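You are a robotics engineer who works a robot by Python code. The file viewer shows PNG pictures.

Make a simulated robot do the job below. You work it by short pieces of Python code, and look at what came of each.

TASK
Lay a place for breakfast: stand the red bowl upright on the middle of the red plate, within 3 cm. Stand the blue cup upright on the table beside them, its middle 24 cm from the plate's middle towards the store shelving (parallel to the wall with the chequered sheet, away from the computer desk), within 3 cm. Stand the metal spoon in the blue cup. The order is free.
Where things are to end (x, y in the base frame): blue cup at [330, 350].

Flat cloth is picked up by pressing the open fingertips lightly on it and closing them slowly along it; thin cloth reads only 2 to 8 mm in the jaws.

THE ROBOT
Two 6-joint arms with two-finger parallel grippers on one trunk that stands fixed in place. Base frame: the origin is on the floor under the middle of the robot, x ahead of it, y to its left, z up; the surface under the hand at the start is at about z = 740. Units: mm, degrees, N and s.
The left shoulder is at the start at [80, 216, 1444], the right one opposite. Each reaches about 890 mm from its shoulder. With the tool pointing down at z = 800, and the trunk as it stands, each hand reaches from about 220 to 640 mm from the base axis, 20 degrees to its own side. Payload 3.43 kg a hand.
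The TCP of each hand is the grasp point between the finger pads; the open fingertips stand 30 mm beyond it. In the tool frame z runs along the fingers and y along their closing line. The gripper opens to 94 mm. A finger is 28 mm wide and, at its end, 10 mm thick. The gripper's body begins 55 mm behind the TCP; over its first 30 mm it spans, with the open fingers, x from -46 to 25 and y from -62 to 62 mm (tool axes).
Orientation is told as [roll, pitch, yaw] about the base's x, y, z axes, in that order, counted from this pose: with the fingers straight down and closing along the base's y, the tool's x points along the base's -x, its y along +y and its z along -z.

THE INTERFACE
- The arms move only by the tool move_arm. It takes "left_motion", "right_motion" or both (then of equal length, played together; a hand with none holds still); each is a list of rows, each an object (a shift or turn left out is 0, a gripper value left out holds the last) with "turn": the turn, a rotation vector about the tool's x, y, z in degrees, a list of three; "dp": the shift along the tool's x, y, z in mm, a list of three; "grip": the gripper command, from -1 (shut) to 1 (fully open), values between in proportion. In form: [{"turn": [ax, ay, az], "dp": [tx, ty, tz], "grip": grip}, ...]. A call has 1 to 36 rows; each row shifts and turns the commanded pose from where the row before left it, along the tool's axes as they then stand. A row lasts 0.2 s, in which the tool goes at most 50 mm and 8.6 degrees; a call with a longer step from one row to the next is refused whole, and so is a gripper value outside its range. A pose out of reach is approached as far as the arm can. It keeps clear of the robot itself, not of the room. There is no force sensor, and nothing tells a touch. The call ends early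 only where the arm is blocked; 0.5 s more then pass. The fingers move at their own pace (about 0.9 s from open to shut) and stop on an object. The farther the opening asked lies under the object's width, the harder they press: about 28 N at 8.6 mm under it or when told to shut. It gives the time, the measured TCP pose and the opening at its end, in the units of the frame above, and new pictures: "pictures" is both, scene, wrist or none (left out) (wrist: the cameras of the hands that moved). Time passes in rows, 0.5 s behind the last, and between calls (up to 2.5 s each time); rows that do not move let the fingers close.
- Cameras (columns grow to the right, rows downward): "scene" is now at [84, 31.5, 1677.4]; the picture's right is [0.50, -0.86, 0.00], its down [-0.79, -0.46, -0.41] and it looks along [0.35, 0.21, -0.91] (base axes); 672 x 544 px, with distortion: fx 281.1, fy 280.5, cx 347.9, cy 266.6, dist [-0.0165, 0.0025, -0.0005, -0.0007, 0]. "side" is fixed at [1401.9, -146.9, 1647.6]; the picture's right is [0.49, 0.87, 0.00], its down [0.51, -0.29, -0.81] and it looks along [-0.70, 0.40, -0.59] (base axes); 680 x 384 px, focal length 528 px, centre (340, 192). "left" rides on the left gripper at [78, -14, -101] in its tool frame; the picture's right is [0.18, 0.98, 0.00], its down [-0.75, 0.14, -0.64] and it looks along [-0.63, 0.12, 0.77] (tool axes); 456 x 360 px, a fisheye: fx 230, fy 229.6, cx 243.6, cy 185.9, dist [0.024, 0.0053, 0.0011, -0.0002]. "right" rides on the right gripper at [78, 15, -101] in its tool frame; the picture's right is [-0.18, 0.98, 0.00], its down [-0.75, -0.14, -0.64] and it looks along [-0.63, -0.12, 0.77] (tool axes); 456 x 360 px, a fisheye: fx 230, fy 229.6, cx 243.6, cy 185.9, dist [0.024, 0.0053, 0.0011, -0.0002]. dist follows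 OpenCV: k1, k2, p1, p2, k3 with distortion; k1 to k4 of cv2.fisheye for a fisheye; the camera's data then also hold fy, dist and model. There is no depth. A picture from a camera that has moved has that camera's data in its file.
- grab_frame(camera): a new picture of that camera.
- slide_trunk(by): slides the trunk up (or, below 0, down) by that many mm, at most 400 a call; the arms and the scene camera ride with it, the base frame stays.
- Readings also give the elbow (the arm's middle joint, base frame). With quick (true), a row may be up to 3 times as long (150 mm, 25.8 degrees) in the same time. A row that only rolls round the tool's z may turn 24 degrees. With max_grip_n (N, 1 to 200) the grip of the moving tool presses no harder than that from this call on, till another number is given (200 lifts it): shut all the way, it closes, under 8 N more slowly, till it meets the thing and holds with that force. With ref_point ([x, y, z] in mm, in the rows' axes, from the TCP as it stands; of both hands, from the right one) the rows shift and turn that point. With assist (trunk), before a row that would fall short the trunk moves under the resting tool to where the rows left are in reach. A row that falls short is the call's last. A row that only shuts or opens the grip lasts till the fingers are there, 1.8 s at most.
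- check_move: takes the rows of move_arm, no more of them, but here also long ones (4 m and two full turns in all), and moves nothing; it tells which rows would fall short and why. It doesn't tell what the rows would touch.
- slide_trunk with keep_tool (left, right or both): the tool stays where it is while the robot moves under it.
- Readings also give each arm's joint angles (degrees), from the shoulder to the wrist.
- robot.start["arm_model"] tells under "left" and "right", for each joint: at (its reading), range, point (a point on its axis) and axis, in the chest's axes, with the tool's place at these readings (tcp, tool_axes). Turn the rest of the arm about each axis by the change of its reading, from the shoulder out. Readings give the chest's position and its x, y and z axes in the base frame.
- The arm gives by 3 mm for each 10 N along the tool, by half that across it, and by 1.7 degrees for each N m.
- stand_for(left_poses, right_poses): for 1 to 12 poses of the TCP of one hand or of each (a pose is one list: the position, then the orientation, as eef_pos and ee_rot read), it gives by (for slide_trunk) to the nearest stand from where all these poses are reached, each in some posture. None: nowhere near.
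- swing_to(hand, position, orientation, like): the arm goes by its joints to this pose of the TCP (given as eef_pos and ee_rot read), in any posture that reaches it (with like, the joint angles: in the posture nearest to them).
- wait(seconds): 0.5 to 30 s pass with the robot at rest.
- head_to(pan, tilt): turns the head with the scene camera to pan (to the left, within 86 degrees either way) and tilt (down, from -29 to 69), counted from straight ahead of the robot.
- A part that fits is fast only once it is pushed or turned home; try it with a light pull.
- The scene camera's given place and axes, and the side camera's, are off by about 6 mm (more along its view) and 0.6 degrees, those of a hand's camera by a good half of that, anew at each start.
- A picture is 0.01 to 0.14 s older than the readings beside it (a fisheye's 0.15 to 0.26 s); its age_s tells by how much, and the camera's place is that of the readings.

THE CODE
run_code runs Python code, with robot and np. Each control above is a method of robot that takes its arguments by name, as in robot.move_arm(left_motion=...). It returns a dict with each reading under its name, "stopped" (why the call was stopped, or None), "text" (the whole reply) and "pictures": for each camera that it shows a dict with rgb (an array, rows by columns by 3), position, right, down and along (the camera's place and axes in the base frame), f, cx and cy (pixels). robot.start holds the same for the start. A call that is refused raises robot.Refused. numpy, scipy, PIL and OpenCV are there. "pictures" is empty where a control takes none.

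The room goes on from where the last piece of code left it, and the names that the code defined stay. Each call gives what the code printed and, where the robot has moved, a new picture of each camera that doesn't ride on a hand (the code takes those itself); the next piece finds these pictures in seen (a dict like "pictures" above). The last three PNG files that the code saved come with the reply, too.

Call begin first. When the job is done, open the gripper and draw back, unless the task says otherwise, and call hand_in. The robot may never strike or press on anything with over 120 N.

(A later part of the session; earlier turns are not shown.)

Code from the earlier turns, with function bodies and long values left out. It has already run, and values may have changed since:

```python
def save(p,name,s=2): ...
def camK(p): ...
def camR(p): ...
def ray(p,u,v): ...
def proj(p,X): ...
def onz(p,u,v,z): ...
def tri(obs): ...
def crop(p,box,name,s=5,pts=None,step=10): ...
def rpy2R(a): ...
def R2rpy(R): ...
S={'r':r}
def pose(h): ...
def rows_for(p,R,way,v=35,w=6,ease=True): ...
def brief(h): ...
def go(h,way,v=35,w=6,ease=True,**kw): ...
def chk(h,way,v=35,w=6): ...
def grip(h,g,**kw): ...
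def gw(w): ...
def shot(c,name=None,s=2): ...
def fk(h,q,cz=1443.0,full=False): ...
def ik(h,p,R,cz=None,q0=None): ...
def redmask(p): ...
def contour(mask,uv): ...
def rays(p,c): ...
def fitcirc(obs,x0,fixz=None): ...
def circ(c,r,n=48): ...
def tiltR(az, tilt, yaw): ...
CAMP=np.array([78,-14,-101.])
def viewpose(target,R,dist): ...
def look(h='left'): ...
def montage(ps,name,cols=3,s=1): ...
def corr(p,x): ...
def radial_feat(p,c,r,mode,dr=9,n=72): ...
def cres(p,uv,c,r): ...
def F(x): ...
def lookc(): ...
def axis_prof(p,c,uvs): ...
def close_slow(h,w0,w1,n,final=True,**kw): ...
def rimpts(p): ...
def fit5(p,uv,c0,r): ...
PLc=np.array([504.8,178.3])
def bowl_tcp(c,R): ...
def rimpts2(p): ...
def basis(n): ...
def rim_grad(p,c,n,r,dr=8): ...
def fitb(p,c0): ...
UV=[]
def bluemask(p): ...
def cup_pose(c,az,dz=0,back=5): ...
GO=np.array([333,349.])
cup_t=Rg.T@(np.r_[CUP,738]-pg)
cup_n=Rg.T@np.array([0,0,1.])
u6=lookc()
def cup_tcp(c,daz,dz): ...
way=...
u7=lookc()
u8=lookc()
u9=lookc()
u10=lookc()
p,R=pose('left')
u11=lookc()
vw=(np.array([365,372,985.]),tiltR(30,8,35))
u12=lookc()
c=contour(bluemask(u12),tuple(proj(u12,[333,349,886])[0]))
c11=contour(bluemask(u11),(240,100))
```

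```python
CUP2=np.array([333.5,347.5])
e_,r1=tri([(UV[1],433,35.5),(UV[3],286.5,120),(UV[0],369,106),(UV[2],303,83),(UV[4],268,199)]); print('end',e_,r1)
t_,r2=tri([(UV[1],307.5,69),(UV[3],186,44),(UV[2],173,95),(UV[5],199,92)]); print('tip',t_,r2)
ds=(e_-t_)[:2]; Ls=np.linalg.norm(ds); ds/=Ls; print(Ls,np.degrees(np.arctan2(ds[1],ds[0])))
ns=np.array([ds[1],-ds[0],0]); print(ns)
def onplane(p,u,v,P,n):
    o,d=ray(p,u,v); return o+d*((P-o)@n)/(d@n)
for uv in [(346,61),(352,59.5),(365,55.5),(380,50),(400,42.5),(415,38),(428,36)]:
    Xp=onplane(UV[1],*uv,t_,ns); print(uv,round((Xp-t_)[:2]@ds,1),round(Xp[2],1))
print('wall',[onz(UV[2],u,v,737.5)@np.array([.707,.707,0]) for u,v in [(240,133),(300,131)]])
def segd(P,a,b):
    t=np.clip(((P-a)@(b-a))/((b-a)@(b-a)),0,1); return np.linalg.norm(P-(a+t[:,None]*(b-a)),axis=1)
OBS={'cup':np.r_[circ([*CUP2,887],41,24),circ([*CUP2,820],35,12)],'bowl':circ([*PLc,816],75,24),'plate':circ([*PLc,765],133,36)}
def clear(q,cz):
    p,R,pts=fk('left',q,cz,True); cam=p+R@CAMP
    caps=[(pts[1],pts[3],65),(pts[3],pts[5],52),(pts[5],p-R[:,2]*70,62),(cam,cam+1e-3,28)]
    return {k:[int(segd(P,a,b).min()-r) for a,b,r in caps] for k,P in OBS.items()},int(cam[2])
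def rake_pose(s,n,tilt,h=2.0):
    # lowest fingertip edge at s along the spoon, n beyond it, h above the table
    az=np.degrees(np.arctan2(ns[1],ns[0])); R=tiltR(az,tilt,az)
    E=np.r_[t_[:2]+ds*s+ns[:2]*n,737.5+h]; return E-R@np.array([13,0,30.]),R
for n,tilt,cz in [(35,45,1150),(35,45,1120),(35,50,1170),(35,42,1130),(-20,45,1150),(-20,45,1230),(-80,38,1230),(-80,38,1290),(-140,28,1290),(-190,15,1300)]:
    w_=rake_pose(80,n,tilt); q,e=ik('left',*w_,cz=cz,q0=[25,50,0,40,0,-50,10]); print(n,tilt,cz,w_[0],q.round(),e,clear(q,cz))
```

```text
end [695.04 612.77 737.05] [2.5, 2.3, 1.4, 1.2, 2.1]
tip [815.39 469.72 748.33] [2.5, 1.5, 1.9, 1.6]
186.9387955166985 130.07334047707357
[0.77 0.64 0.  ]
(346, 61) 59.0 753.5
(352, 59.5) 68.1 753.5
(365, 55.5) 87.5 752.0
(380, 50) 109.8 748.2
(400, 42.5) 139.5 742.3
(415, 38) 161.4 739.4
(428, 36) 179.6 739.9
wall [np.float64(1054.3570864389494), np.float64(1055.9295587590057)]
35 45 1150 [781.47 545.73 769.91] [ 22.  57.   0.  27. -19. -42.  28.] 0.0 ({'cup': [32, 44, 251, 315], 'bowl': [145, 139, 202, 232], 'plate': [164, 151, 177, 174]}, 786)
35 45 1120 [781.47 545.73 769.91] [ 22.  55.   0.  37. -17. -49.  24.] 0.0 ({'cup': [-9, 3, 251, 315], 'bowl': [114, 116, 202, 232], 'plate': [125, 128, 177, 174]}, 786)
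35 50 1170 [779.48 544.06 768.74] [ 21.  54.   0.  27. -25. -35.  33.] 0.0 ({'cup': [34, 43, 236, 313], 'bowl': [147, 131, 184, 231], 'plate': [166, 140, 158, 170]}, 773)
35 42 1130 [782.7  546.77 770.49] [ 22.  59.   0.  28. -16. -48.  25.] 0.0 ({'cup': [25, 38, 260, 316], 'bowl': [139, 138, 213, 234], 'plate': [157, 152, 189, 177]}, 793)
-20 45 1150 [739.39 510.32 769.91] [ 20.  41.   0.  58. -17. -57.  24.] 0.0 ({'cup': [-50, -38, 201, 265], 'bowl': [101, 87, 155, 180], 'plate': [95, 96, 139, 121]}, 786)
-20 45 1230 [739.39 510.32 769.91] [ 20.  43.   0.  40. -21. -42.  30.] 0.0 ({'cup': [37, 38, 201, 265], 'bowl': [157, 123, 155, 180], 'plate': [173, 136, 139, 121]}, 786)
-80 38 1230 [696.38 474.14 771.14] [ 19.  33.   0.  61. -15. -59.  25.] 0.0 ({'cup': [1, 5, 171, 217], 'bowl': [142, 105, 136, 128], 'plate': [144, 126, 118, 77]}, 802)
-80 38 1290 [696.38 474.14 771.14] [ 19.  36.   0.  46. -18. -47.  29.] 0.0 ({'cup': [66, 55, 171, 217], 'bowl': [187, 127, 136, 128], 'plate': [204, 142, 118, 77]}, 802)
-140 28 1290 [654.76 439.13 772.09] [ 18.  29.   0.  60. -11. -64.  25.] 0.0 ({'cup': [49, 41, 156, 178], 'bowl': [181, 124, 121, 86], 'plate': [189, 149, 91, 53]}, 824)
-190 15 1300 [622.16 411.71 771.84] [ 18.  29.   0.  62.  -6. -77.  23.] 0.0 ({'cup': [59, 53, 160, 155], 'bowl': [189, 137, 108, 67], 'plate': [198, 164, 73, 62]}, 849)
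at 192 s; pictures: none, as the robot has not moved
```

```python
RK=[(42,46),(20,41),(0,36),(-20,31),(-40,26),(-60,21),(-80,16),(-100,11),(-120,6)]
for cz in (1145,1160):
  print(cz)
  for n,tilt in RK:
    w_=rake_pose(74,n,tilt); q,e=ik('left',*w_,cz=cz,q0=[25,50,0,40,0,-50,10]); print(n,tilt,w_[0],q.round(),e,clear(q,cz)[0]['cup'],clear(q,cz)[1])
w_=rake_pose(74,42,46)
pre=(w_[0]+[-20,-15,260],w_[1]); print(ik('left',*pre,cz=1400))
print(fk('left',S['r']['left_joint angles'],S['r']['chest position'][2],True)[2][3],S['r']['left_elbow'])
```

```text
1145
42 46 [790.29 545.31 769.69] [ 21.  61.   0.  18. -22. -37.  31.] 0.0 [54, 65, 257, 323] 783
20 41 [775.5  532.87 770.67] [ 21.  55.   0.  33. -16. -50.  25.] 0.0 [18, 31, 252, 306] 795
0 36 [762.31 521.77 771.41] [ 21.  54.   0.  39. -13. -59.  22.] 0.0 [9, 21, 251, 292] 807
-20 31 [749.15 510.7  771.91] [ 21.  53.   0.  42. -11. -66.  21.] 0.0 [4, 17, 251, 280] 818
-40 26 [736.02 499.65 772.16] [ 21.  52.   0.  45.  -9. -73.  20.] 0.0 [1, 14, 251, 267] 828
-60 21 [722.9  488.61 772.17] [ 21.  52.   0.  46.  -7. -79.  19.] 0.0 [0, 13, 252, 255] 838
-80 16 [709.77 477.57 771.92] [ 21.  52.   0.  47.  -5. -84.  19.] 0.0 [0, 13, 253, 245] 847
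-100 11 [696.61 466.5  771.43] [ 21.  52.   0.  48.  -4. -90.  19.] 0.0 [1, 14, 253, 235] 855
-120 6 [683.42 455.4  770.69] [ 21.  53.   0.  48.  -2. -95.  19.] 0.0 [2, 15, 250, 226] 862
1160
42 46 [790.29 545.31 769.69] [ 22.  63.   0.  13. -24. -33.  34.] 4.0 [76, 85, 252, 319] 784
20 41 [775.5  532.87 770.67] [ 21.  57.   0.  28. -17. -46.  26.] 0.0 [41, 53, 252, 306] 795
0 36 [762.31 521.77 771.41] [ 21.  54.   0.  35. -13. -55.  23.] 0.0 [27, 39, 251, 292] 807
-20 31 [749.15 510.7  771.91] [ 21.  53.   0.  39. -11. -63.  21.] 0.0 [20, 33, 251, 280] 818
-40 26 [736.02 499.65 772.16] [ 21.  52.   0.  42.  -9. -70.  20.] 0.0 [16, 29, 251, 267] 828
-60 21 [722.9  488.61 772.17] [ 21.  52.   0.  44.  -7. -76.  20.] 0.0 [15, 28, 252, 255] 838
-80 16 [709.77 477.57 771.92] [ 21.  52.   0.  45.  -5. -82.  19.] 0.0 [15, 28, 253, 245] 847
-100 11 [696.61 466.5  771.43] [ 21.  52.   0.  45.  -4. -87.  19.] 0.0 [15, 28, 253, 235] 855
-120 6 [683.42 455.4  770.69] [ 21.  52.   0.  45.  -2. -92.  19.] 0.0 [16, 29, 250, 226] 862
(array([ 20.85,  49.3 ,   0.  ,  43.75, -17.97, -50.13,  25.37]), 0.0)
[  68.92  209.47 1104.3 ] [69.3, 210.5, 1102.4]
at 192 s; pictures: none, as the robot has not moved
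```

```python
from scipy.optimize import brentq
def wrist_dist(w_,cz):
    W=w_[0]-w_[1][:,2]*205; return np.linalg.norm(W-np.array([79.8,215.4,cz+.3]))
def tilt_for(n,cz,D=679,s=74):
    return brentq(lambda t:wrist_dist(rake_pose(s,n,t),cz)-D,-10,50)
for cz,nn in ((1135,(38,20,0,-20,-40,-60,-80)),(1260,(-40,-50,-80,-110,-130))):
    for n in nn:
        t=tilt_for(n,cz); w_=rake_pose(74,n,t); q,e=ik('left',*w_,cz=cz,q0=[25,50,0,40,0,-50,10]); print(cz,n,round(t,1),w_[0],q.round(),e,clear(q,cz)[0]['cup'],clear(q,cz)[1])
w0=rake_pose(74,38,tilt_for(38,1135))
cz=S['r']['chest position'][2]
pre=(w0[0]+[-25,-20,cz-1135-10],w0[1])
way=[(np.array([560,440,1020.]),tiltR(40,25,40)),pre]
print(pre[0]); chk('left',way)
```

```text
1135 38 44.5 [787.83 543.24 770.01] [ 21.  59.   0.  27. -19. -44.  27.] 0.0 [28, 40, 257, 320] 787
1135 20 37.0 [777.18 534.28 771.28] [ 22.  60.   0.  26. -14. -52.  24.] 0.0 [38, 51, 265, 309] 805
1135 0 30.1 [764.85 523.91 771.98] [ 22.  62.   0.  26. -10. -60.  21.] 0.0 [45, 58, 272, 299] 820
1135 -20 24.0 [752.21 513.27 772.19] [ 22.  63.   0.  26.  -8. -66.  20.] 0.0 [51, 64, 277, 287] 832
1135 -40 18.3 [739.36 502.46 772.07] [ 22.  63.   0.  26.  -6. -72.  19.] 0.0 [55, 68, 280, 276] 843
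1135 -60 13.0 [726.35 491.51 771.66] [ 22.  64.   0.  26.  -4. -78.  19.] 0.0 [57, 70, 282, 266] 852
1135 -80 8.0 [713.2  480.46 771.01] [ 22.  64.   0.  26.  -2. -83.  18.] 0.0 [59, 72, 281, 257] 860
1260 -40 35.1 [732.08 496.34 771.52] [ 20.  49.   0.  27. -17. -44.  29.] 0.0 [100, 96, 218, 257] 809
1260 -50 31.0 [726.21 491.4  771.91] [ 20.  50.   0.  26. -14. -48.  26.] 0.0 [104, 102, 224, 253] 818
1260 -80 20.8 [707.7  475.83 772.16] [ 20.  52.   0.  26.  -8. -59.  23.] 0.0 [112, 113, 235, 239] 838
1260 -110 12.2 [688.44 459.62 771.57] [ 21.  52.   0.  26.  -4. -67.  21.] 0.0 [117, 118, 240, 225] 853
1260 -130 7.0 [675.33 448.6  770.87] [ 21.  53.   0.  26.  -2. -73.  20.] 0.0 [118, 120, 238, 216] 861
[ 762.83  523.24 1093.11]
every row is in reach
at 192 s; pictures: scene, side
```

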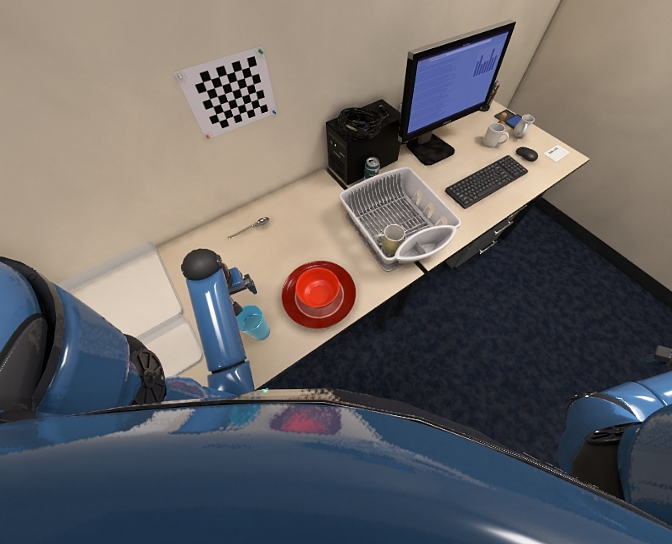

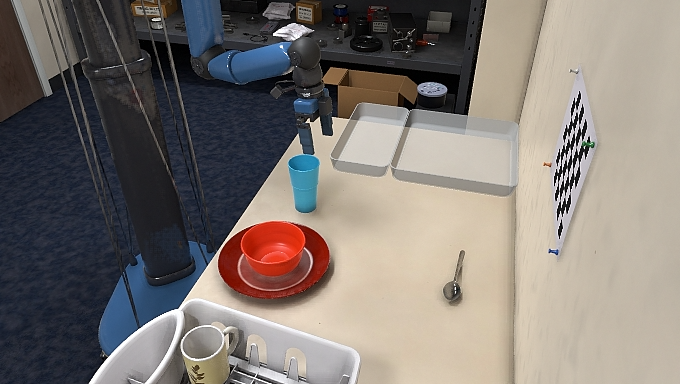

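```python
grip('left',gw(70),max_grip_n=200)
go('left',way,v=35,w=6)
go('left',[(w0[0]+[0,0,cz-1135],w0[1])],v=12)
S['r']=robot.slide_trunk(by=-(S['r']['chest position'][2]-1225)); brief('left'); brief('right')
s1=lookc(); save(s1,'a.png')
print(clear(S['r']['left_joint angles'],S['r']['chest position'][2]))
```

```text
left t 193.2 pos [364.5, 373.8, 986.6] rot [-0.4, -8.0, 35.2] w 69.8 q [28.6, -7.7, 0.0, 119.6, -0.5, -103.9, 6.4] elb [73.0, 212.4, 1106.2] chest 1468.1 stop None
left t 197.1 pos [764.5, 521.9, 1091.4] rot [-0.2, -44.1, 40.1] w 69.8 q [20.6, 47.7, 0.0, 46.5, -16.7, -52.8, 24.5] elb [351.6, 320.5, 1248.1] chest 1468.1 stop None
left t 198.6 pos [784.5, 543.9, 1102.9] rot [0.0, -44.8, 40.0] w 69.8 q [21.6, 57.0, 0.0, 30.0, -18.3, -45.0, 26.4] elb [384.8, 334.4, 1305.0] chest 1468.1 stop None
left t 202.2 pos [785.5, 544.0, 861.8] rot [0.0, -44.8, 40.0] w 69.8 q [21.6, 57.3, 0.0, 29.4, -18.4, -44.7, 26.5] elb [380.2, 337.3, 1062.2] chest 1226.8 stop None
right t 202.2 pos [304.2, -699.1, 769.0] rot [0.0, 0.1, -98.4] w 94.0 q [65.1, 30.7, 0.0, 73.1, 0.1, -104.1, 33.3] elb [173.5, -414.6, 933.5] chest 1226.8 stop None
({'cup': [111, 122, 275, 310], 'bowl': [212, 206, 249, 239], 'plate': [240, 230, 241, 204]}, 878)
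at 203 s; pictures: scene, side, a.png
```

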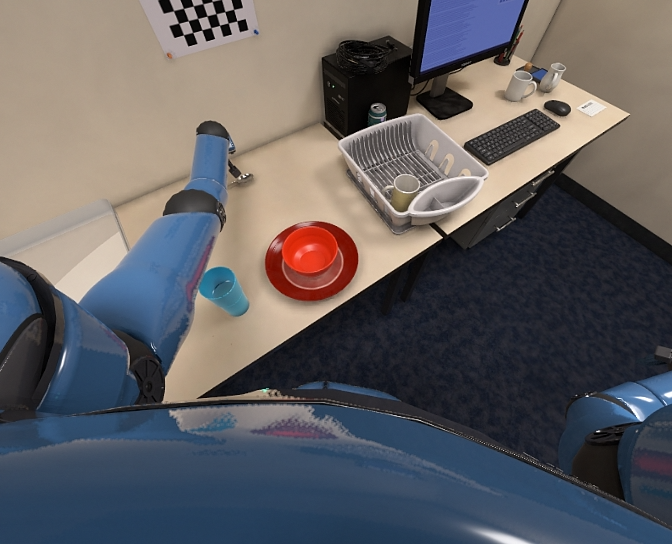

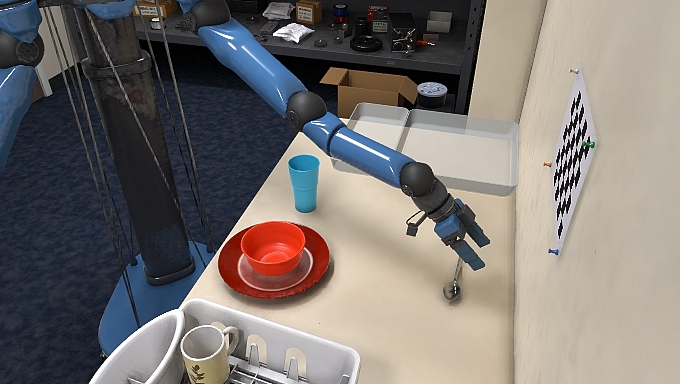

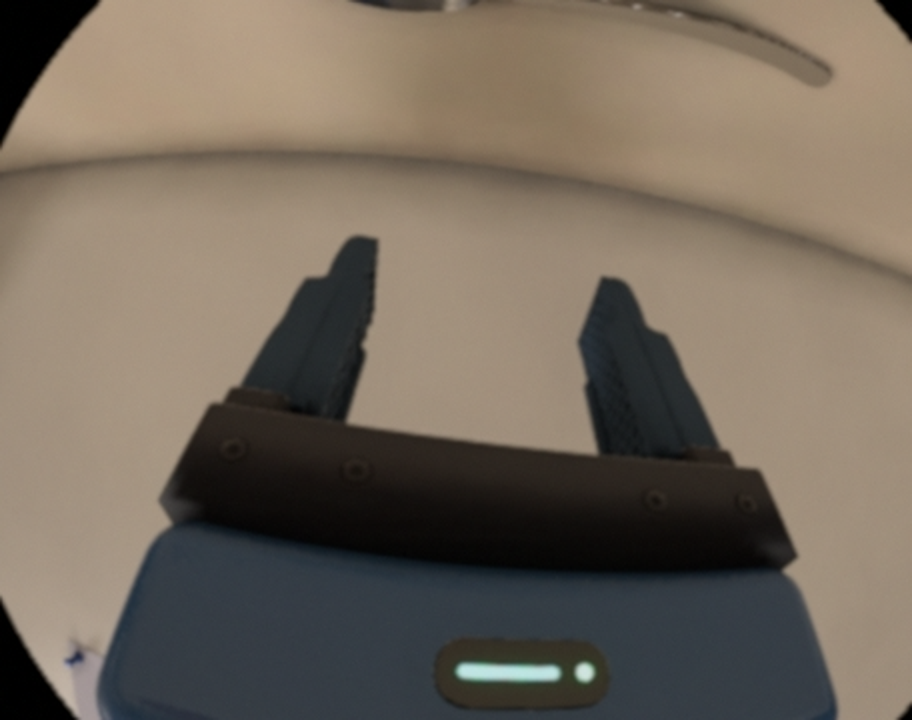

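```python
S['r']=robot.slide_trunk(by=-65); brief('left')
s2=lookc()
spts=np.array([np.r_[t_[:2]+ds*s,z] for s,z in [(0,748),(30,748),(59,753.5),(68,753.5),(88,752),(110,748),(140,742.3),(161,739.4),(187,739)]])
crop(s2,(90,0,456,200),'a.png',3,pts=spts)
print(clear(S['r']['left_joint angles'],S['r']['chest position'][2]))
crop(shot('side'),(230,60,520,320),'b.png',4)
```

```text
left t 204.0 pos [786.6, 543.8, 795.1] rot [-0.1, -45.0, 40.0] w 69.8 q [21.5, 57.4, 0.0, 29.0, -18.5, -44.5, 26.7] elb [381.6, 335.4, 997.9] chest 1161.7 stop None
({'cup': [46, 59, 258, 317], 'bowl': [155, 152, 214, 232], 'plate': [177, 169, 196, 180]}, 812)
at 205 s; pictures: scene, side, a.png, b.png
```

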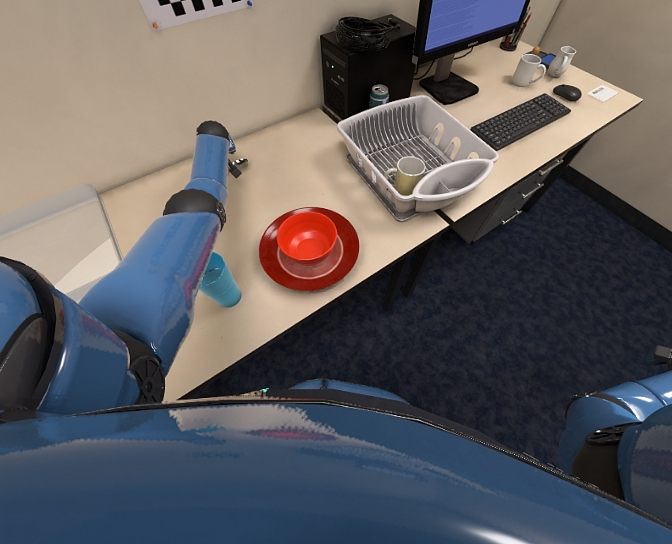

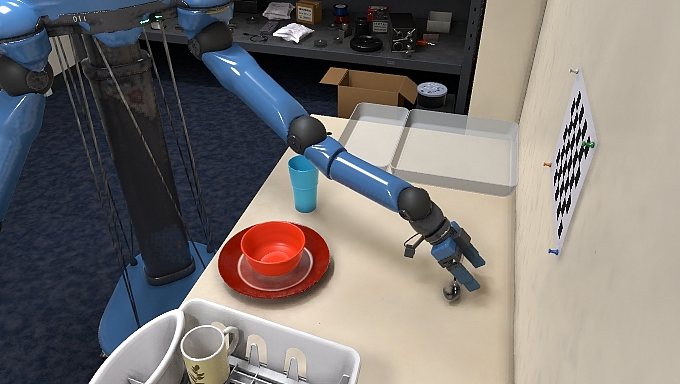

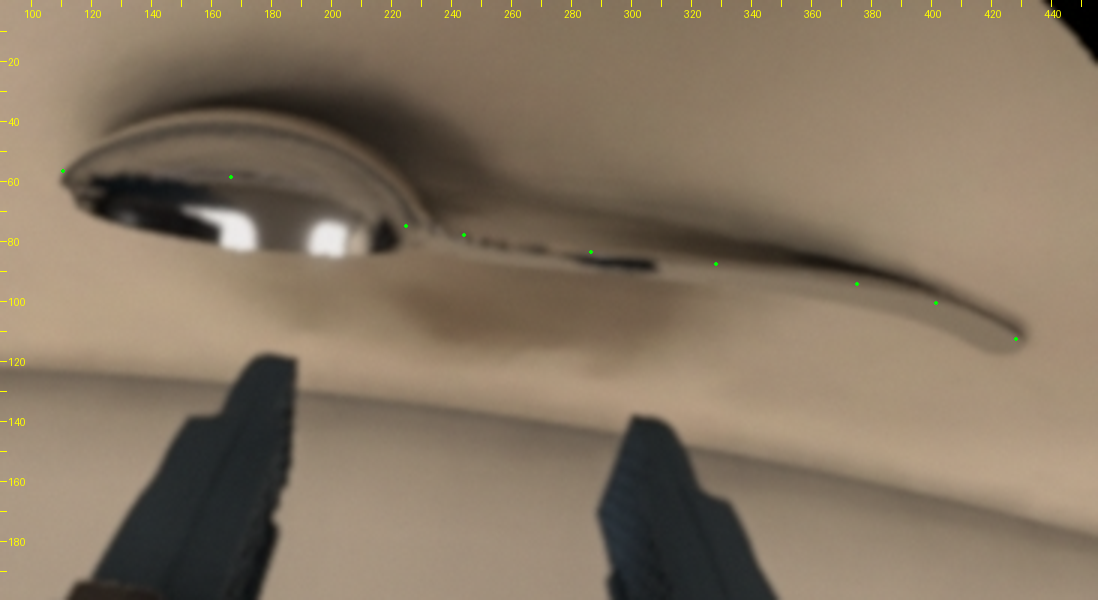

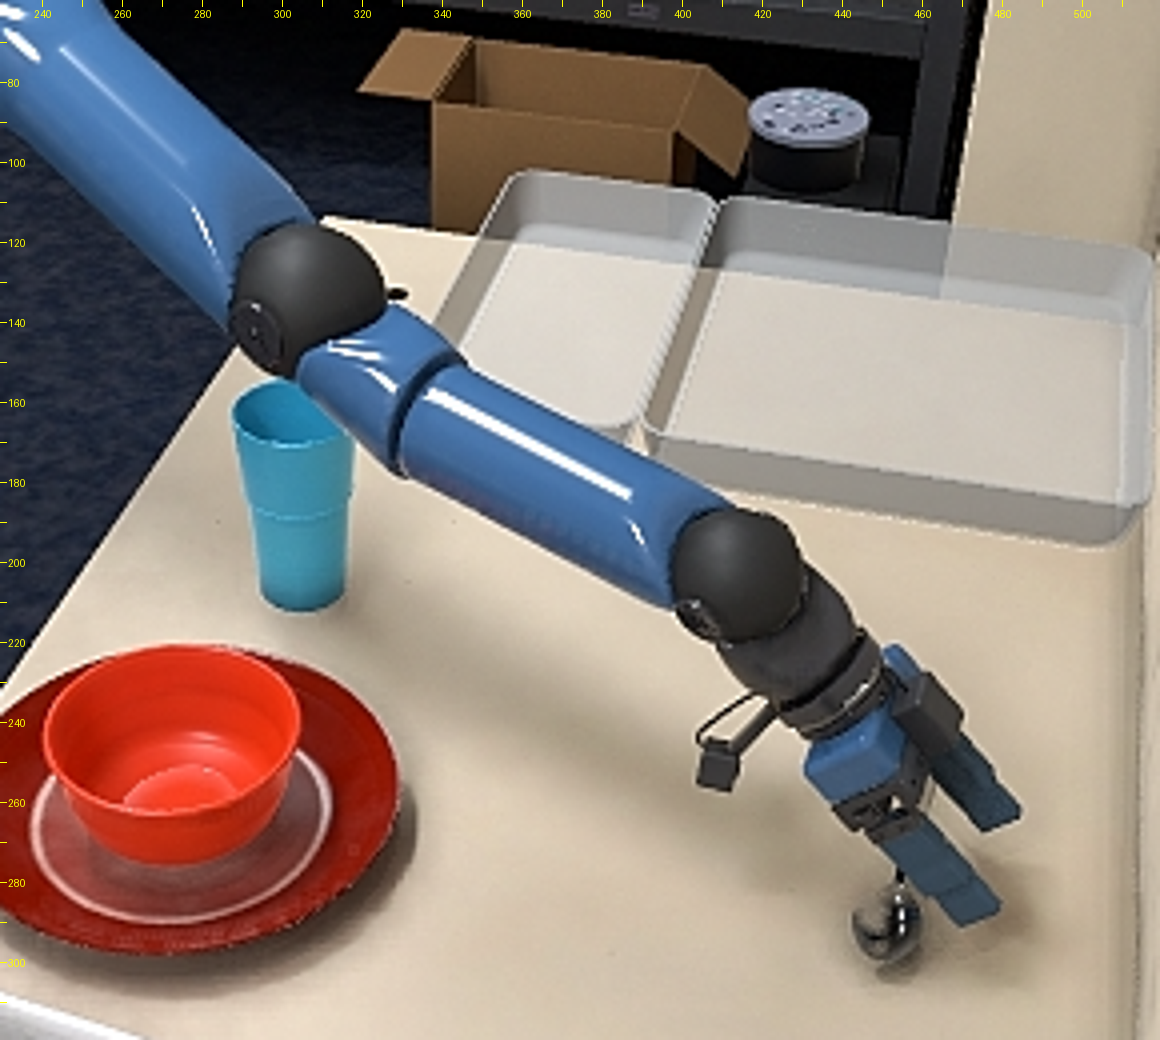

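```python
def edge_h():
    p,R=pose('left'); return [round(float((p+R@np.array([x,y,30]))[2]-737.5),1) for x in (13,-13) for y in (-38,38)]
S['r']=robot.slide_trunk(by=-23); brief('left'); print(edge_h())
cz=S['r']['chest position'][2]
def rake_way(ns_,cz,s=74,h=3.5,D=679): return [rake_pose(s,n,tilt_for(n,cz,D,s),h) for n in ns_]
way=rake_way(np.arange(34,-21,-6),cz)
chk('left',way)
go('left',way,v=8,w=3,ease=False); print(edge_h())
s3=lookc(); save(s3,'a.png')
```

```text
left t 205.5 pos [787.2, 544.0, 772.0] rot [-0.1, -45.0, 40.0] w 69.8 q [21.5, 57.4, 0.0, 29.2, -18.5, -44.7, 26.6] elb [385.1, 334.8, 974.7] chest 1137.7 stop None
[4.1, 4.0, 22.5, 22.4]
every row is in reach
left t 207.9 pos [753.1, 512.3, 773.0] rot [-0.2, -24.0, 40.5] w 69.8 q [21.8, 61.9, 0.0, 27.9, -7.9, -67.1, 20.3] elb [392.6, 341.2, 1001.9] chest 1137.7 stop None
[2.9, 2.7, 13.5, 13.3]
at 208 s; pictures: scene, side, a.png
```

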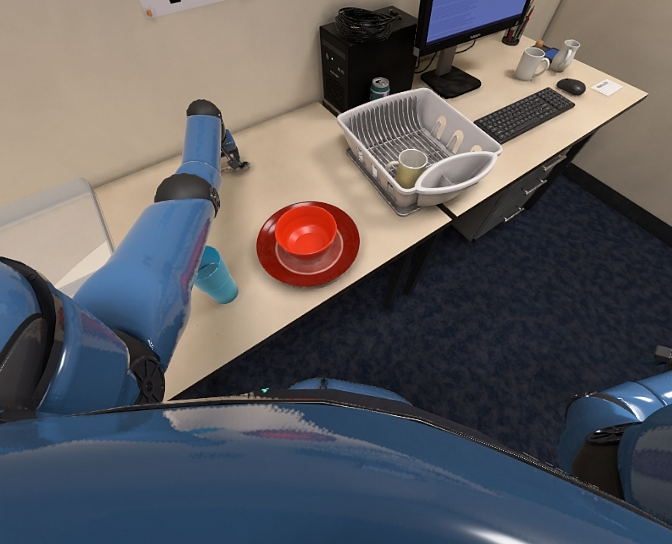

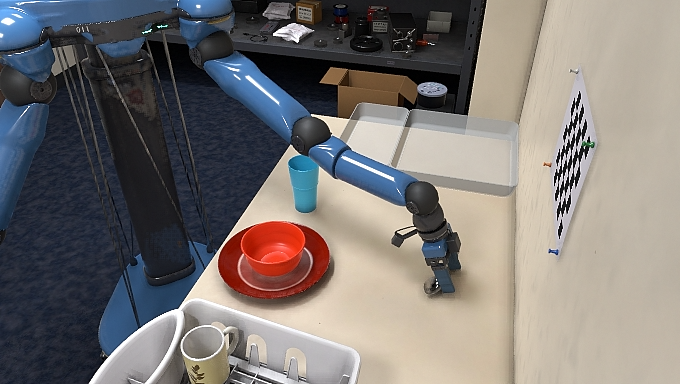

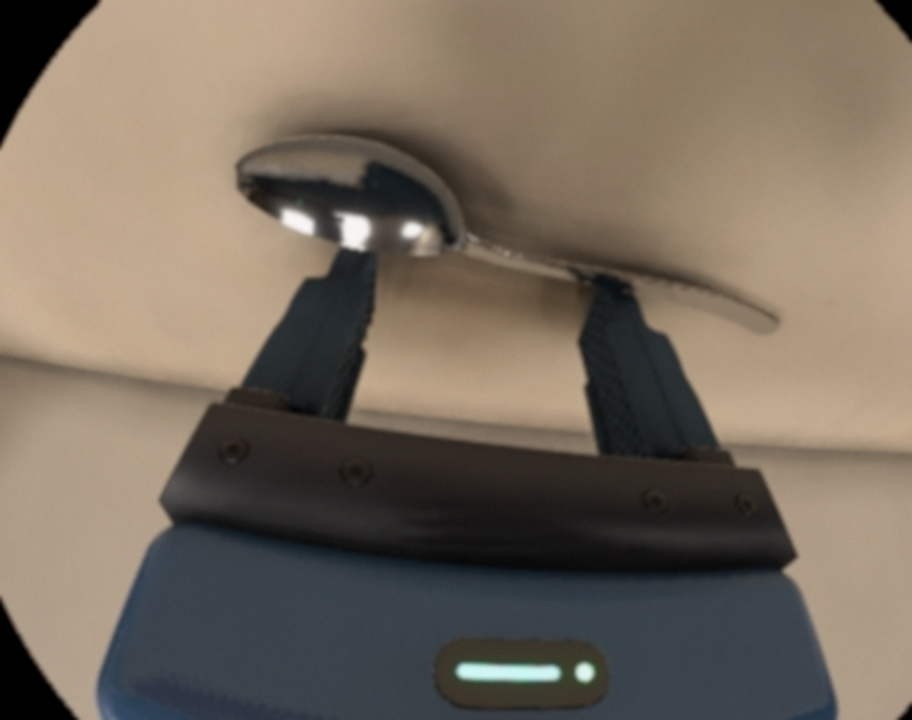

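```python
cz=S['r']['chest position'][2]
way=rake_way(np.arange(-26,-87,-6),cz)
go('left',way,v=8,w=3,ease=False); print(edge_h())
s4=lookc(); save(s4,'a.png')
for cz2 in (1270,1290,1310):
  for n in (-76,-100,-130,-150):
    try:
        t=tilt_for(n,cz2,676); w_=rake_pose(74,n,t); q,e=ik('left',*w_,cz=cz2,q0=[25,50,0,40,0,-50,10]); print(cz2,n,round(t,1),w_[0],q.round(),e,clear(q,cz2)[0]['cup'],clear(q,cz2)[1])
    except Exception as ex: print(cz2,n,ex)
```

```text
left t 210.8 pos [707.6, 476.9, 773.2] rot [0.3, -7.0, 39.7] w 69.8 q [21.9, 61.9, 0.0, 30.8, -2.4, -86.1, 17.9] elb [390.3, 341.8, 997.4] chest 1137.7 stop None
[4.1, 4.5, 7.3, 7.7]
1270 -76 24.9 [708.96 476.88 772.18] [ 20.  48.   0.  30. -10. -55.  24.] 0.0 [105, 103, 224, 238] 830
1270 -100 17.4 [693.85 464.17 772.02] [ 20.  49.   0.  30.  -7. -63.  22.] 0.0 [110, 109, 231, 226] 845
1270 -130 9.2 [674.41 447.82 771.2 ] [ 20.  50.   0.  30.  -3. -71.  21.] 0.0 [113, 113, 232, 213] 858
1270 -150 4.2 [661.21 436.72 770.37] [ 20.  50.   0.  30.  -1. -76.  20.] 0.0 [113, 114, 228, 204] 865
1290 -76 29.1 [707.12 475.34 772.04] [ 20.  46.   0.  30. -13. -49.  27.] 0.0 [112, 103, 208, 233] 822
1290 -100 20.8 [692.38 462.94 772.16] [ 20.  47.   0.  30.  -8. -58.  23.] 0.0 [118, 112, 218, 222] 838
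1290 -130 12.1 [673.19 446.79 771.56] [ 20.  48.   0.  30.  -4. -67.  21.] 0.0 [122, 117, 223, 208] 853
1290 -150 6.9 [660.1  435.78 770.84] [ 20.  48.   0.  30.  -2. -72.  21.] 0.0 [123, 119, 221, 200] 861
1310 -76 34.9 [704.63 473.25 771.55] [ 19.  43.   0.  30. -18. -41.  32.] 0.0 [116, 97, 188, 226] 809
1310 -100 24.9 [690.58 461.42 772.18] [ 19.  45.   0.  30. -11. -52.  26.] 0.0 [125, 111, 203, 218] 830
1310 -130 15.4 [671.76 445.59 771.88] [ 20.  46.   0.  30.  -6. -61.  23.] 0.0 [131, 120, 212, 204] 848
1310 -150 9.9 [658.82 434.7  771.29] [ 20.  46.   0.  30.  -4. -67.  22.] 0.0 [133, 123, 212, 195] 857
at 211 s; pictures: scene, side, a.png
```

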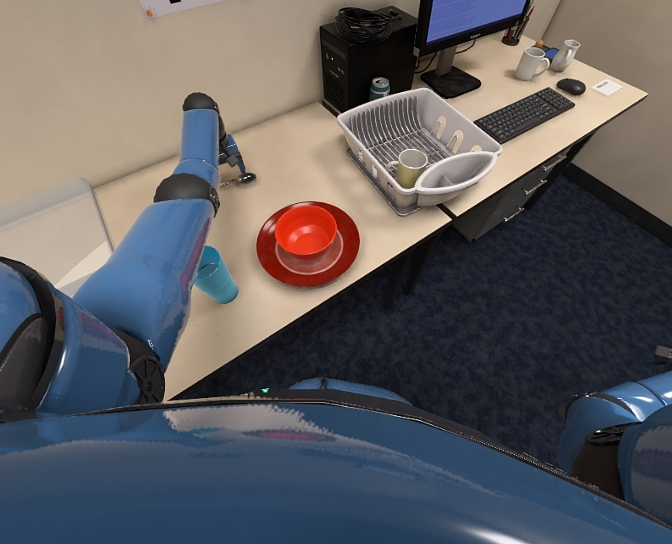

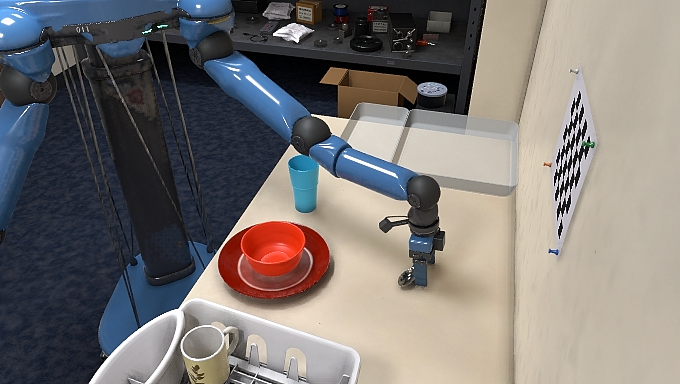

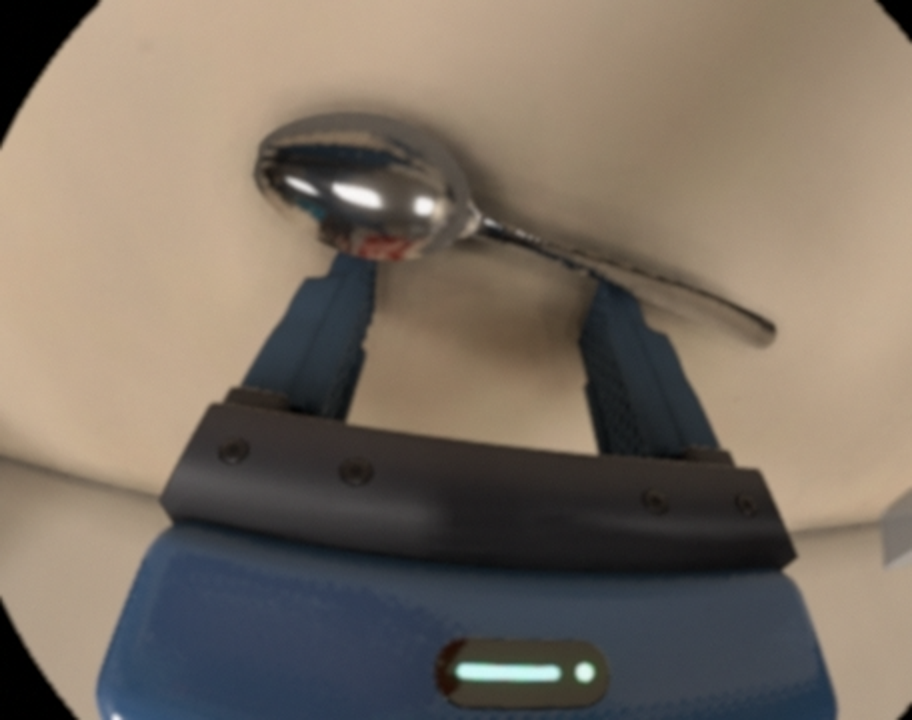

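```python
go('left',rake_way([-80,-74,-68],cz,h=4),v=8,w=3,ease=False)
s5=lookc()
S['r']=robot.slide_trunk(by=1280-cz); cz=S['r']['chest position'][2]; brief('left')
w1=rake_pose(74,-66,tilt_for(-66,cz,676),3.5)
go('left',[(w1[0]+[0,0,60],w1[1])],v=20,w=5)
go('left',[(w1[0]+[0,0,15],w1[1])],v=12)
s6=lookc(); montage([s5,s6],'a.png',2,s=2); print(edge_h())
```

```text
left t 212.5 pos [719.7, 486.7, 772.6] rot [0.0, -11.0, 40.2] w 69.8 q [21.9, 63.1, 0.0, 27.9, -3.5, -80.5, 18.6] elb [393.3, 341.4, 1005.5] chest 1137.7 stop None
left t 215.3 pos [720.9, 487.5, 914.9] rot [0.1, -10.9, 40.2] w 69.8 q [22.0, 63.3, 0.0, 27.7, -3.5, -80.5, 18.6] elb [398.9, 341.8, 1149.9] chest 1277.9 stop None
left t 217.0 pos [715.3, 480.5, 834.4] rot [-0.5, -30.3, 40.5] w 69.8 q [19.8, 42.1, 0.0, 50.4, -10.8, -64.3, 22.8] elb [336.4, 307.8, 1034.0] chest 1278.0 stop None
left t 218.5 pos [713.4, 482.3, 788.0] rot [0.2, -29.9, 40.1] w 69.8 q [19.8, 44.7, 0.0, 37.3, -12.6, -54.4, 25.2] elb [346.0, 312.7, 1048.7] chest 1277.9 stop None
[17.8, 18.0, 30.8, 31.0]
at 219 s; pictures: scene, side, a.png
```

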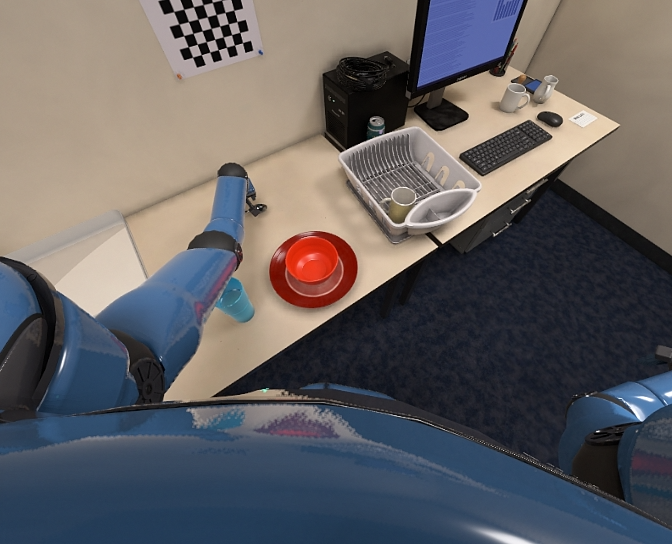

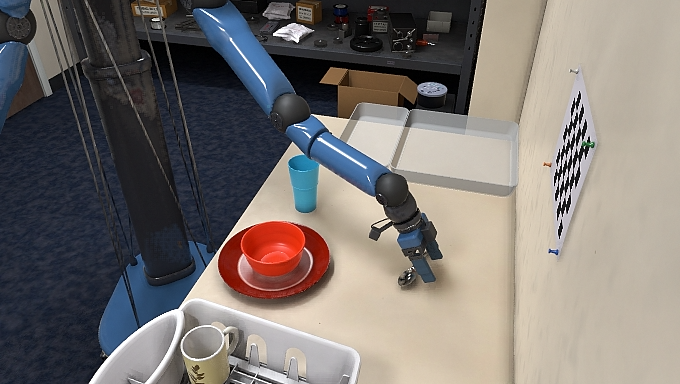

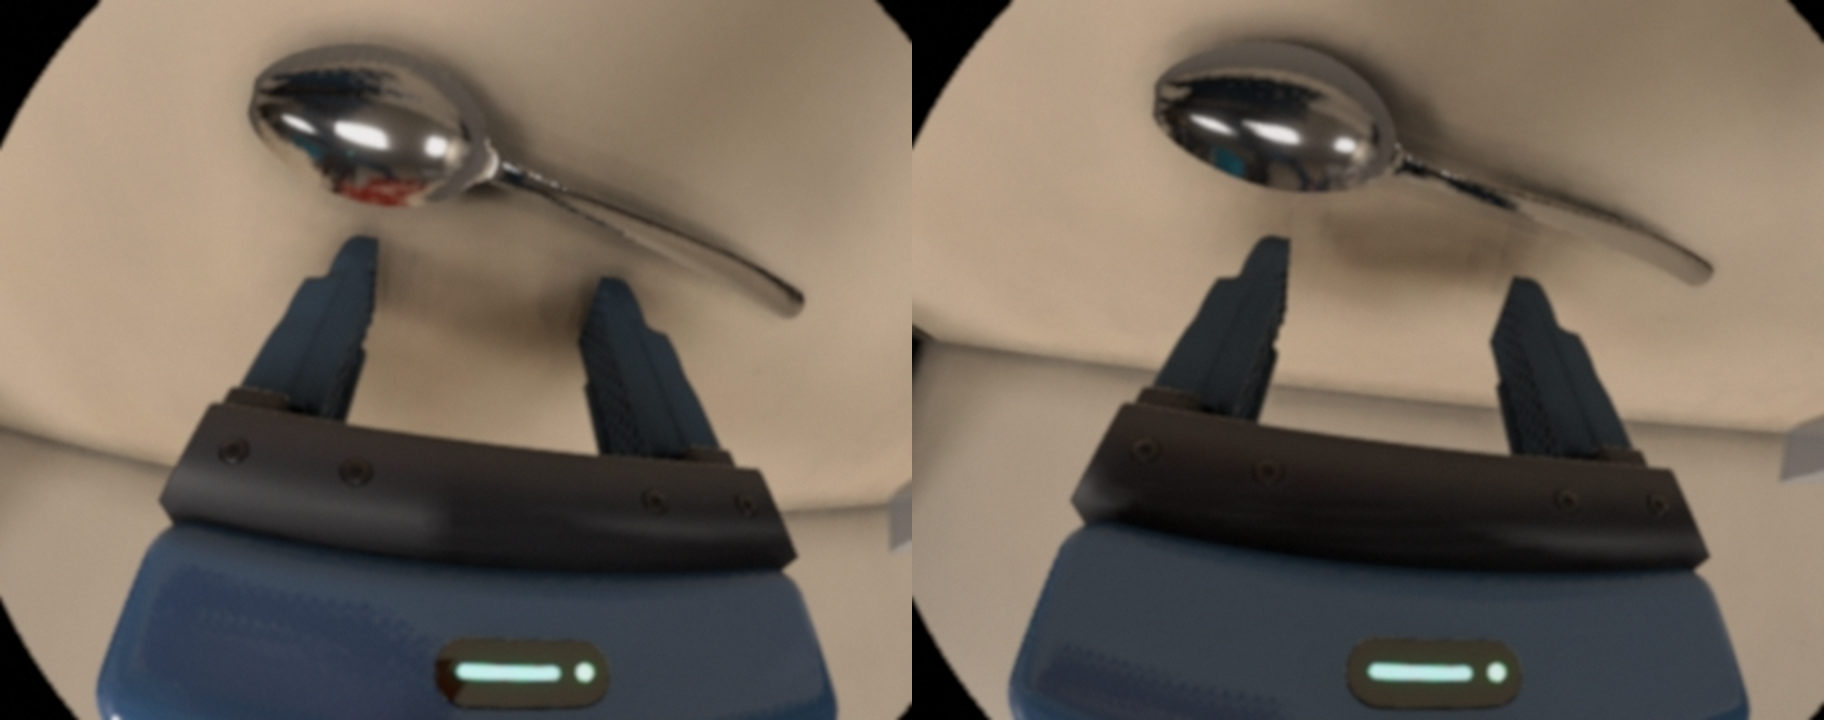

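```python
go('left',[w1],v=5)
way=[rake_pose(74,n,max(4,tilt_for(n,cz,676)),3.5) for n in np.arange(-72,-169,-6)]
print(clear(ik('left',*way[-1])[0],cz))
go('left',way,v=8,w=3,ease=False); print(edge_h())
w2=rake_pose(74,-152,8,5)
go('left',[w2],v=8,w=3)
s7=lookc()
go('left',[(w2[0]+[0,0,70],w2[1])],v=20)
s8=lookc()
montage([s7,s8],'a.png',2,s=2)
print(clear(S['r']['left_joint angles'],S['r']['chest position'][2]))
```

```text
left t 220.2 pos [712.5, 481.5, 775.0] rot [0.1, -30.3, 40.0] w 69.8 q [19.8, 45.7, 0.0, 32.6, -13.1, -50.2, 26.0] elb [347.8, 311.9, 1051.3] chest 1278.0 stop None
({'cup': [92, 94, 212, 190], 'bowl': [200, 170, 145, 108], 'plate': [224, 192, 104, 95]}, 867)
left t 224.2 pos [647.7, 425.4, 772.0] rot [-0.3, -3.9, 39.9] w 69.8 q [19.9, 44.2, 0.0, 40.0, -1.2, -80.4, 20.3] elb [341.6, 310.5, 1043.9] chest 1278.0 stop None
[3.9, 3.5, 5.7, 5.3]
left t 225.2 pos [658.8, 434.0, 773.0] rot [0.6, -7.7, 39.8] w 69.8 q [19.7, 44.5, 0.0, 39.6, -3.2, -76.9, 20.8] elb [344.8, 310.7, 1046.6] chest 1277.9 stop None
left t 227.4 pos [658.3, 433.7, 846.0] rot [-0.2, -8.3, 40.3] w 69.8 q [19.8, 42.1, 0.0, 56.9, -2.7, -91.2, 20.2] elb [334.8, 304.2, 1036.9] chest 1278.0 stop None
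({'cup': [82, 95, 224, 200], 'bowl': [194, 194, 173, 149], 'plate': [216, 225, 153, 156]}, 933)
at 228 s; pictures: scene, side, a.png
```

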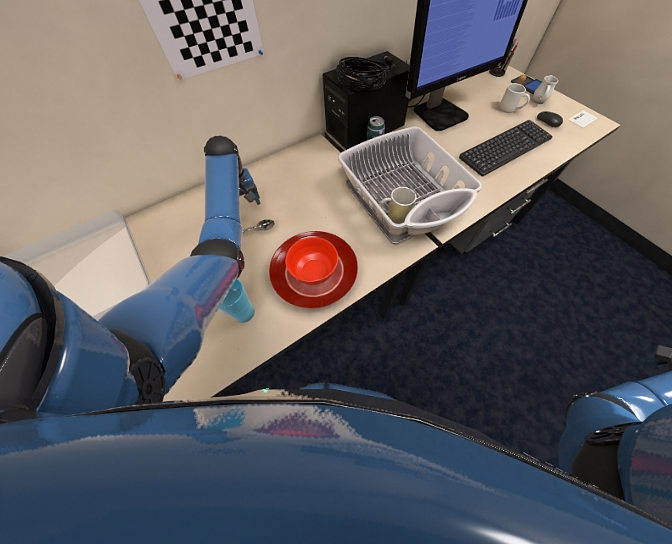

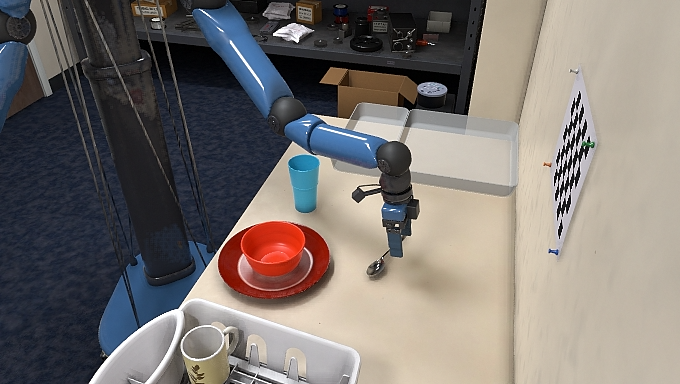

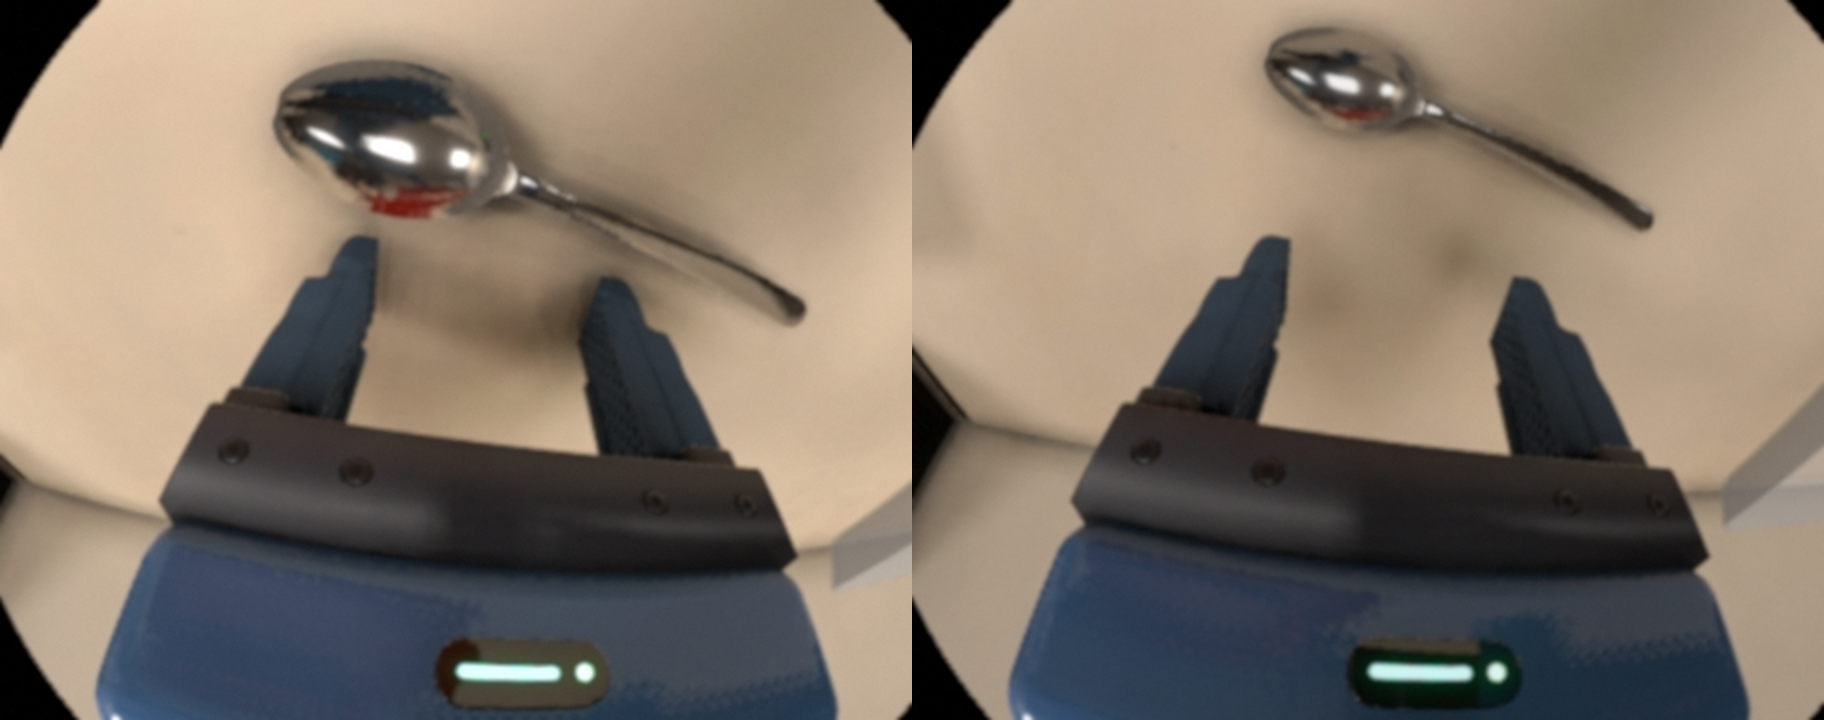

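```python
T2,r_=tri([(s7,138,55.5),(s8,176.5,31.5)]); print('tip',T2,r_, onz(s7,138,55.5,748.5),onz(s8,176.5,31.5,748.5))
E2,r_=tri([(s7,402,158),(s8,370,112.5)]); print('end',E2,r_, onz(s7,402,158,739),onz(s8,370,112.5,739))
N2,r_=tri([(s7,263,92.5),(s8,260,54.5)]); print('neck',N2,r_)
T2=onz(s8,176.5,31.5,748.5); E2=onz(s8,370,112.5,739)
d2=(E2-T2)[:2]; print(np.linalg.norm(d2)); d2/=np.linalg.norm(d2); azs=np.degrees(np.arctan2(d2[1],d2[0])); print(azs)
n2=np.array([d2[1],-d2[0],0])
for uv in [(263,92.5),(285,101),(310,112),(335,124),(360,136.5),(380,146),(397,155)]:
    Xp=onplane(s7,*uv,T2,n2); print(uv,round((Xp-T2)[:2]@d2,1),round(Xp[2],1))
def ins_R(phi,alpha,camdown):
    # tool leaning (90-alpha) from the vertical toward phi
    return tiltR(phi,90-alpha,phi if camdown else phi+180)
for camdown in (True,False):
  for alpha in (0,20):
    for phi in (45,70,90,110,130):
        R=ins_R(phi,alpha,camdown); out=[]
        for z,cz in ((905,1420),(1070,1500)):
            p=np.r_[CUP2,z]-R[:,2]*26
            q,e=ik('left',p,R,cz=cz,q0=[-20,-25,0,100,-70,-80,90 if camdown else -90]); out.append((q.round().tolist(),e,fk('left',q,cz,True)[2][3].round().tolist()))
        print(camdown,alpha,phi,out)
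```

```text
tip [665.83 354.98 738.45] [0.9, 0.9] [660.23 355.34 748.5 ] [662.65 356.56 748.5 ]
end [571.7  518.36 741.49] [0.5, 0.5] [570.54 521.4  739.  ] [571.82 520.47 739.  ]
neck [626.67 411.24 752.58] [0.0, 0.0]
187.40032293476256
118.99435638734136
(263, 92.5) 68.3 740.1
(285, 101) 82.0 739.7
(310, 112) 98.8 740.0
(335, 124) 117.6 740.6
(360, 136.5) 139.6 740.6
(380, 146) 161.8 738.5
(397, 155) 184.0 737.2
True 0 45 [([-19.0, -32.0, 0.0, 93.0, -103.0, -68.0, 122.0], 0.0, [-73.0, 269.0, 1094.0]), ([-19.0, -39.0, 0.0, 113.0, -98.0, -65.0, 108.0], 0.0, [-108.0, 281.0, 1195.0])]
True 0 70 [([-26.0, -19.0, 0.0, 85.0, -88.0, -95.0, 114.0], 0.0, [6.0, 252.0, 1065.0]), ([-26.0, -24.0, 0.0, 105.0, -89.0, -96.0, 99.0], 0.0, [-23.0, 265.0, 1154.0])]
True 0 90 [([-21.0, -7.0, 0.0, 76.0, -82.0, -110.0, 113.0], 0.0, [71.0, 219.0, 1056.0]), ([-21.0, -12.0, 0.0, 97.0, -88.0, -111.0, 96.0], 0.0, [43.0, 230.0, 1138.0])]
True 0 110 [([-13.0, 1.0, 0.0, 67.0, -77.0, -115.0, 115.0], 25.9, [125.0, 205.0, 1059.0]), ([-13.0, -5.0, 0.0, 90.0, -87.0, -115.0, 96.0], 35.0, [86.0, 214.0, 1136.0])]
True 0 130 [([-5.0, 31.0, 0.0, 13.0, -55.0, -115.0, 145.0], 50.6, [298.0, 197.0, 1129.0]), ([-5.0, -0.0, 0.0, 85.0, -85.0, -115.0, 97.0], 85.3, [115.0, 213.0, 1138.0])]
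True 20 45 [([-12.0, -38.0, 0.0, 111.0, -77.0, -54.0, 96.0], 0.0, [-107.0, 256.0, 1110.0]), ([-12.0, -42.0, 0.0, 128.0, -68.0, -58.0, 81.0], 0.0, [-128.0, 260.0, 1204.0])]
True 20 70 [([-22.0, -24.0, 0.0, 104.0, -70.0, -88.0, 100.0], 0.0, [-25.0, 258.0, 1074.0]), ([-22.0, -26.0, 0.0, 121.0, -70.0, -93.0, 86.0], 0.0, [-37.0, 263.0, 1159.0])]
True 20 90 [([-19.0, -13.0, 0.0, 96.0, -67.0, -105.0, 103.0], 0.0, [39.0, 229.0, 1059.0]), ([-19.0, -14.0, 0.0, 112.0, -72.0, -110.0, 88.0], 0.0, [30.0, 232.0, 1140.0])]
True 20 110 [([-12.0, -3.0, 0.0, 86.0, -64.0, -115.0, 109.0], 9.5, [98.0, 212.0, 1056.0]), ([-11.0, -7.0, 0.0, 105.0, -71.0, -115.0, 93.0], 31.0, [74.0, 217.0, 1136.0])]
True 20 130 [([-4.0, 3.0, 0.0, 78.0, -58.0, -115.0, 117.0], 52.6, [137.0, 212.0, 1060.0]), ([-3.0, -2.0, 0.0, 99.0, -69.0, -115.0, 100.0], 78.9, [102.0, 214.0, 1137.0])]
False 0 45 [([-19.0, -32.0, 0.0, 93.0, -103.0, -68.0, -58.0], 0.0, [-73.0, 269.0, 1094.0]), ([-19.0, -39.0, 0.0, 113.0, -98.0, -65.0, -72.0], 0.0, [-108.0, 281.0, 1195.0])]
False 0 70 [([-26.0, -19.0, 0.0, 85.0, -88.0, -95.0, -66.0], 0.0, [6.0, 252.0, 1065.0]), ([-26.0, -24.0, 0.0, 105.0, -89.0, -96.0, -81.0], 0.0, [-23.0, 265.0, 1154.0])]
False 0 90 [([-21.0, -7.0, 0.0, 76.0, -82.0, -110.0, -67.0], 0.0, [71.0, 219.0, 1056.0]), ([-21.0, -12.0, 0.0, 96.0, -88.0, -111.0, -84.0], 0.0, [43.0, 230.0, 1138.0])]
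False 0 110 [([-13.0, 1.0, 0.0, 67.0, -77.0, -115.0, -65.0], 25.9, [125.0, 205.0, 1059.0]), ([-13.0, -5.0, 0.0, 90.0, -87.0, -115.0, -84.0], 34.9, [86.0, 214.0, 1136.0])]
False 0 130 [([-5.0, 31.0, 0.0, 13.0, -55.0, -115.0, -35.0], 50.6, [298.0, 197.0, 1129.0]), ([-5.0, -0.0, 0.0, 85.0, -85.0, -115.0, -83.0], 85.3, [115.0, 213.0, 1138.0])]
False 20 45 [([-12.0, -38.0, 0.0, 111.0, -77.0, -54.0, -84.0], 0.0, [-107.0, 256.0, 1110.0]), ([-12.0, -42.0, 0.0, 128.0, -68.0, -58.0, -99.0], 0.0, [-128.0, 260.0, 1204.0])]
False 20 70 [([-22.0, -24.0, 0.0, 104.0, -70.0, -88.0, -80.0], 0.0, [-25.0, 258.0, 1074.0]), ([-22.0, -26.0, 0.0, 121.0, -70.0, -93.0, -94.0], 0.0, [-37.0, 262.0, 1159.0])]
False 20 90 [([-19.0, -13.0, 0.0, 96.0, -67.0, -105.0, -77.0], 0.0, [39.0, 229.0, 1059.0]), ([-19.0, -14.0, 0.0, 112.0, -72.0, -110.0, -92.0], 0.0, [31.0, 232.0, 1140.0])]
False 20 110 [([-12.0, -3.0, 0.0, 86.0, -64.0, -115.0, -71.0], 9.4, [98.0, 212.0, 1056.0]), ([-11.0, -7.0, 0.0, 105.0, -71.0, -115.0, -87.0], 31.0, [74.0, 217.0, 1136.0])]
False 20 130 [([-4.0, 3.0, 0.0, 78.0, -58.0, -115.0, -63.0], 52.6, [137.0, 212.0, 1060.0]), ([-3.0, -2.0, 0.0, 99.0, -69.0, -115.0, -80.0], 78.9, [102.0, 214.0, 1137.0])]
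at 228 s; pictures: none, as the robot has not moved
```

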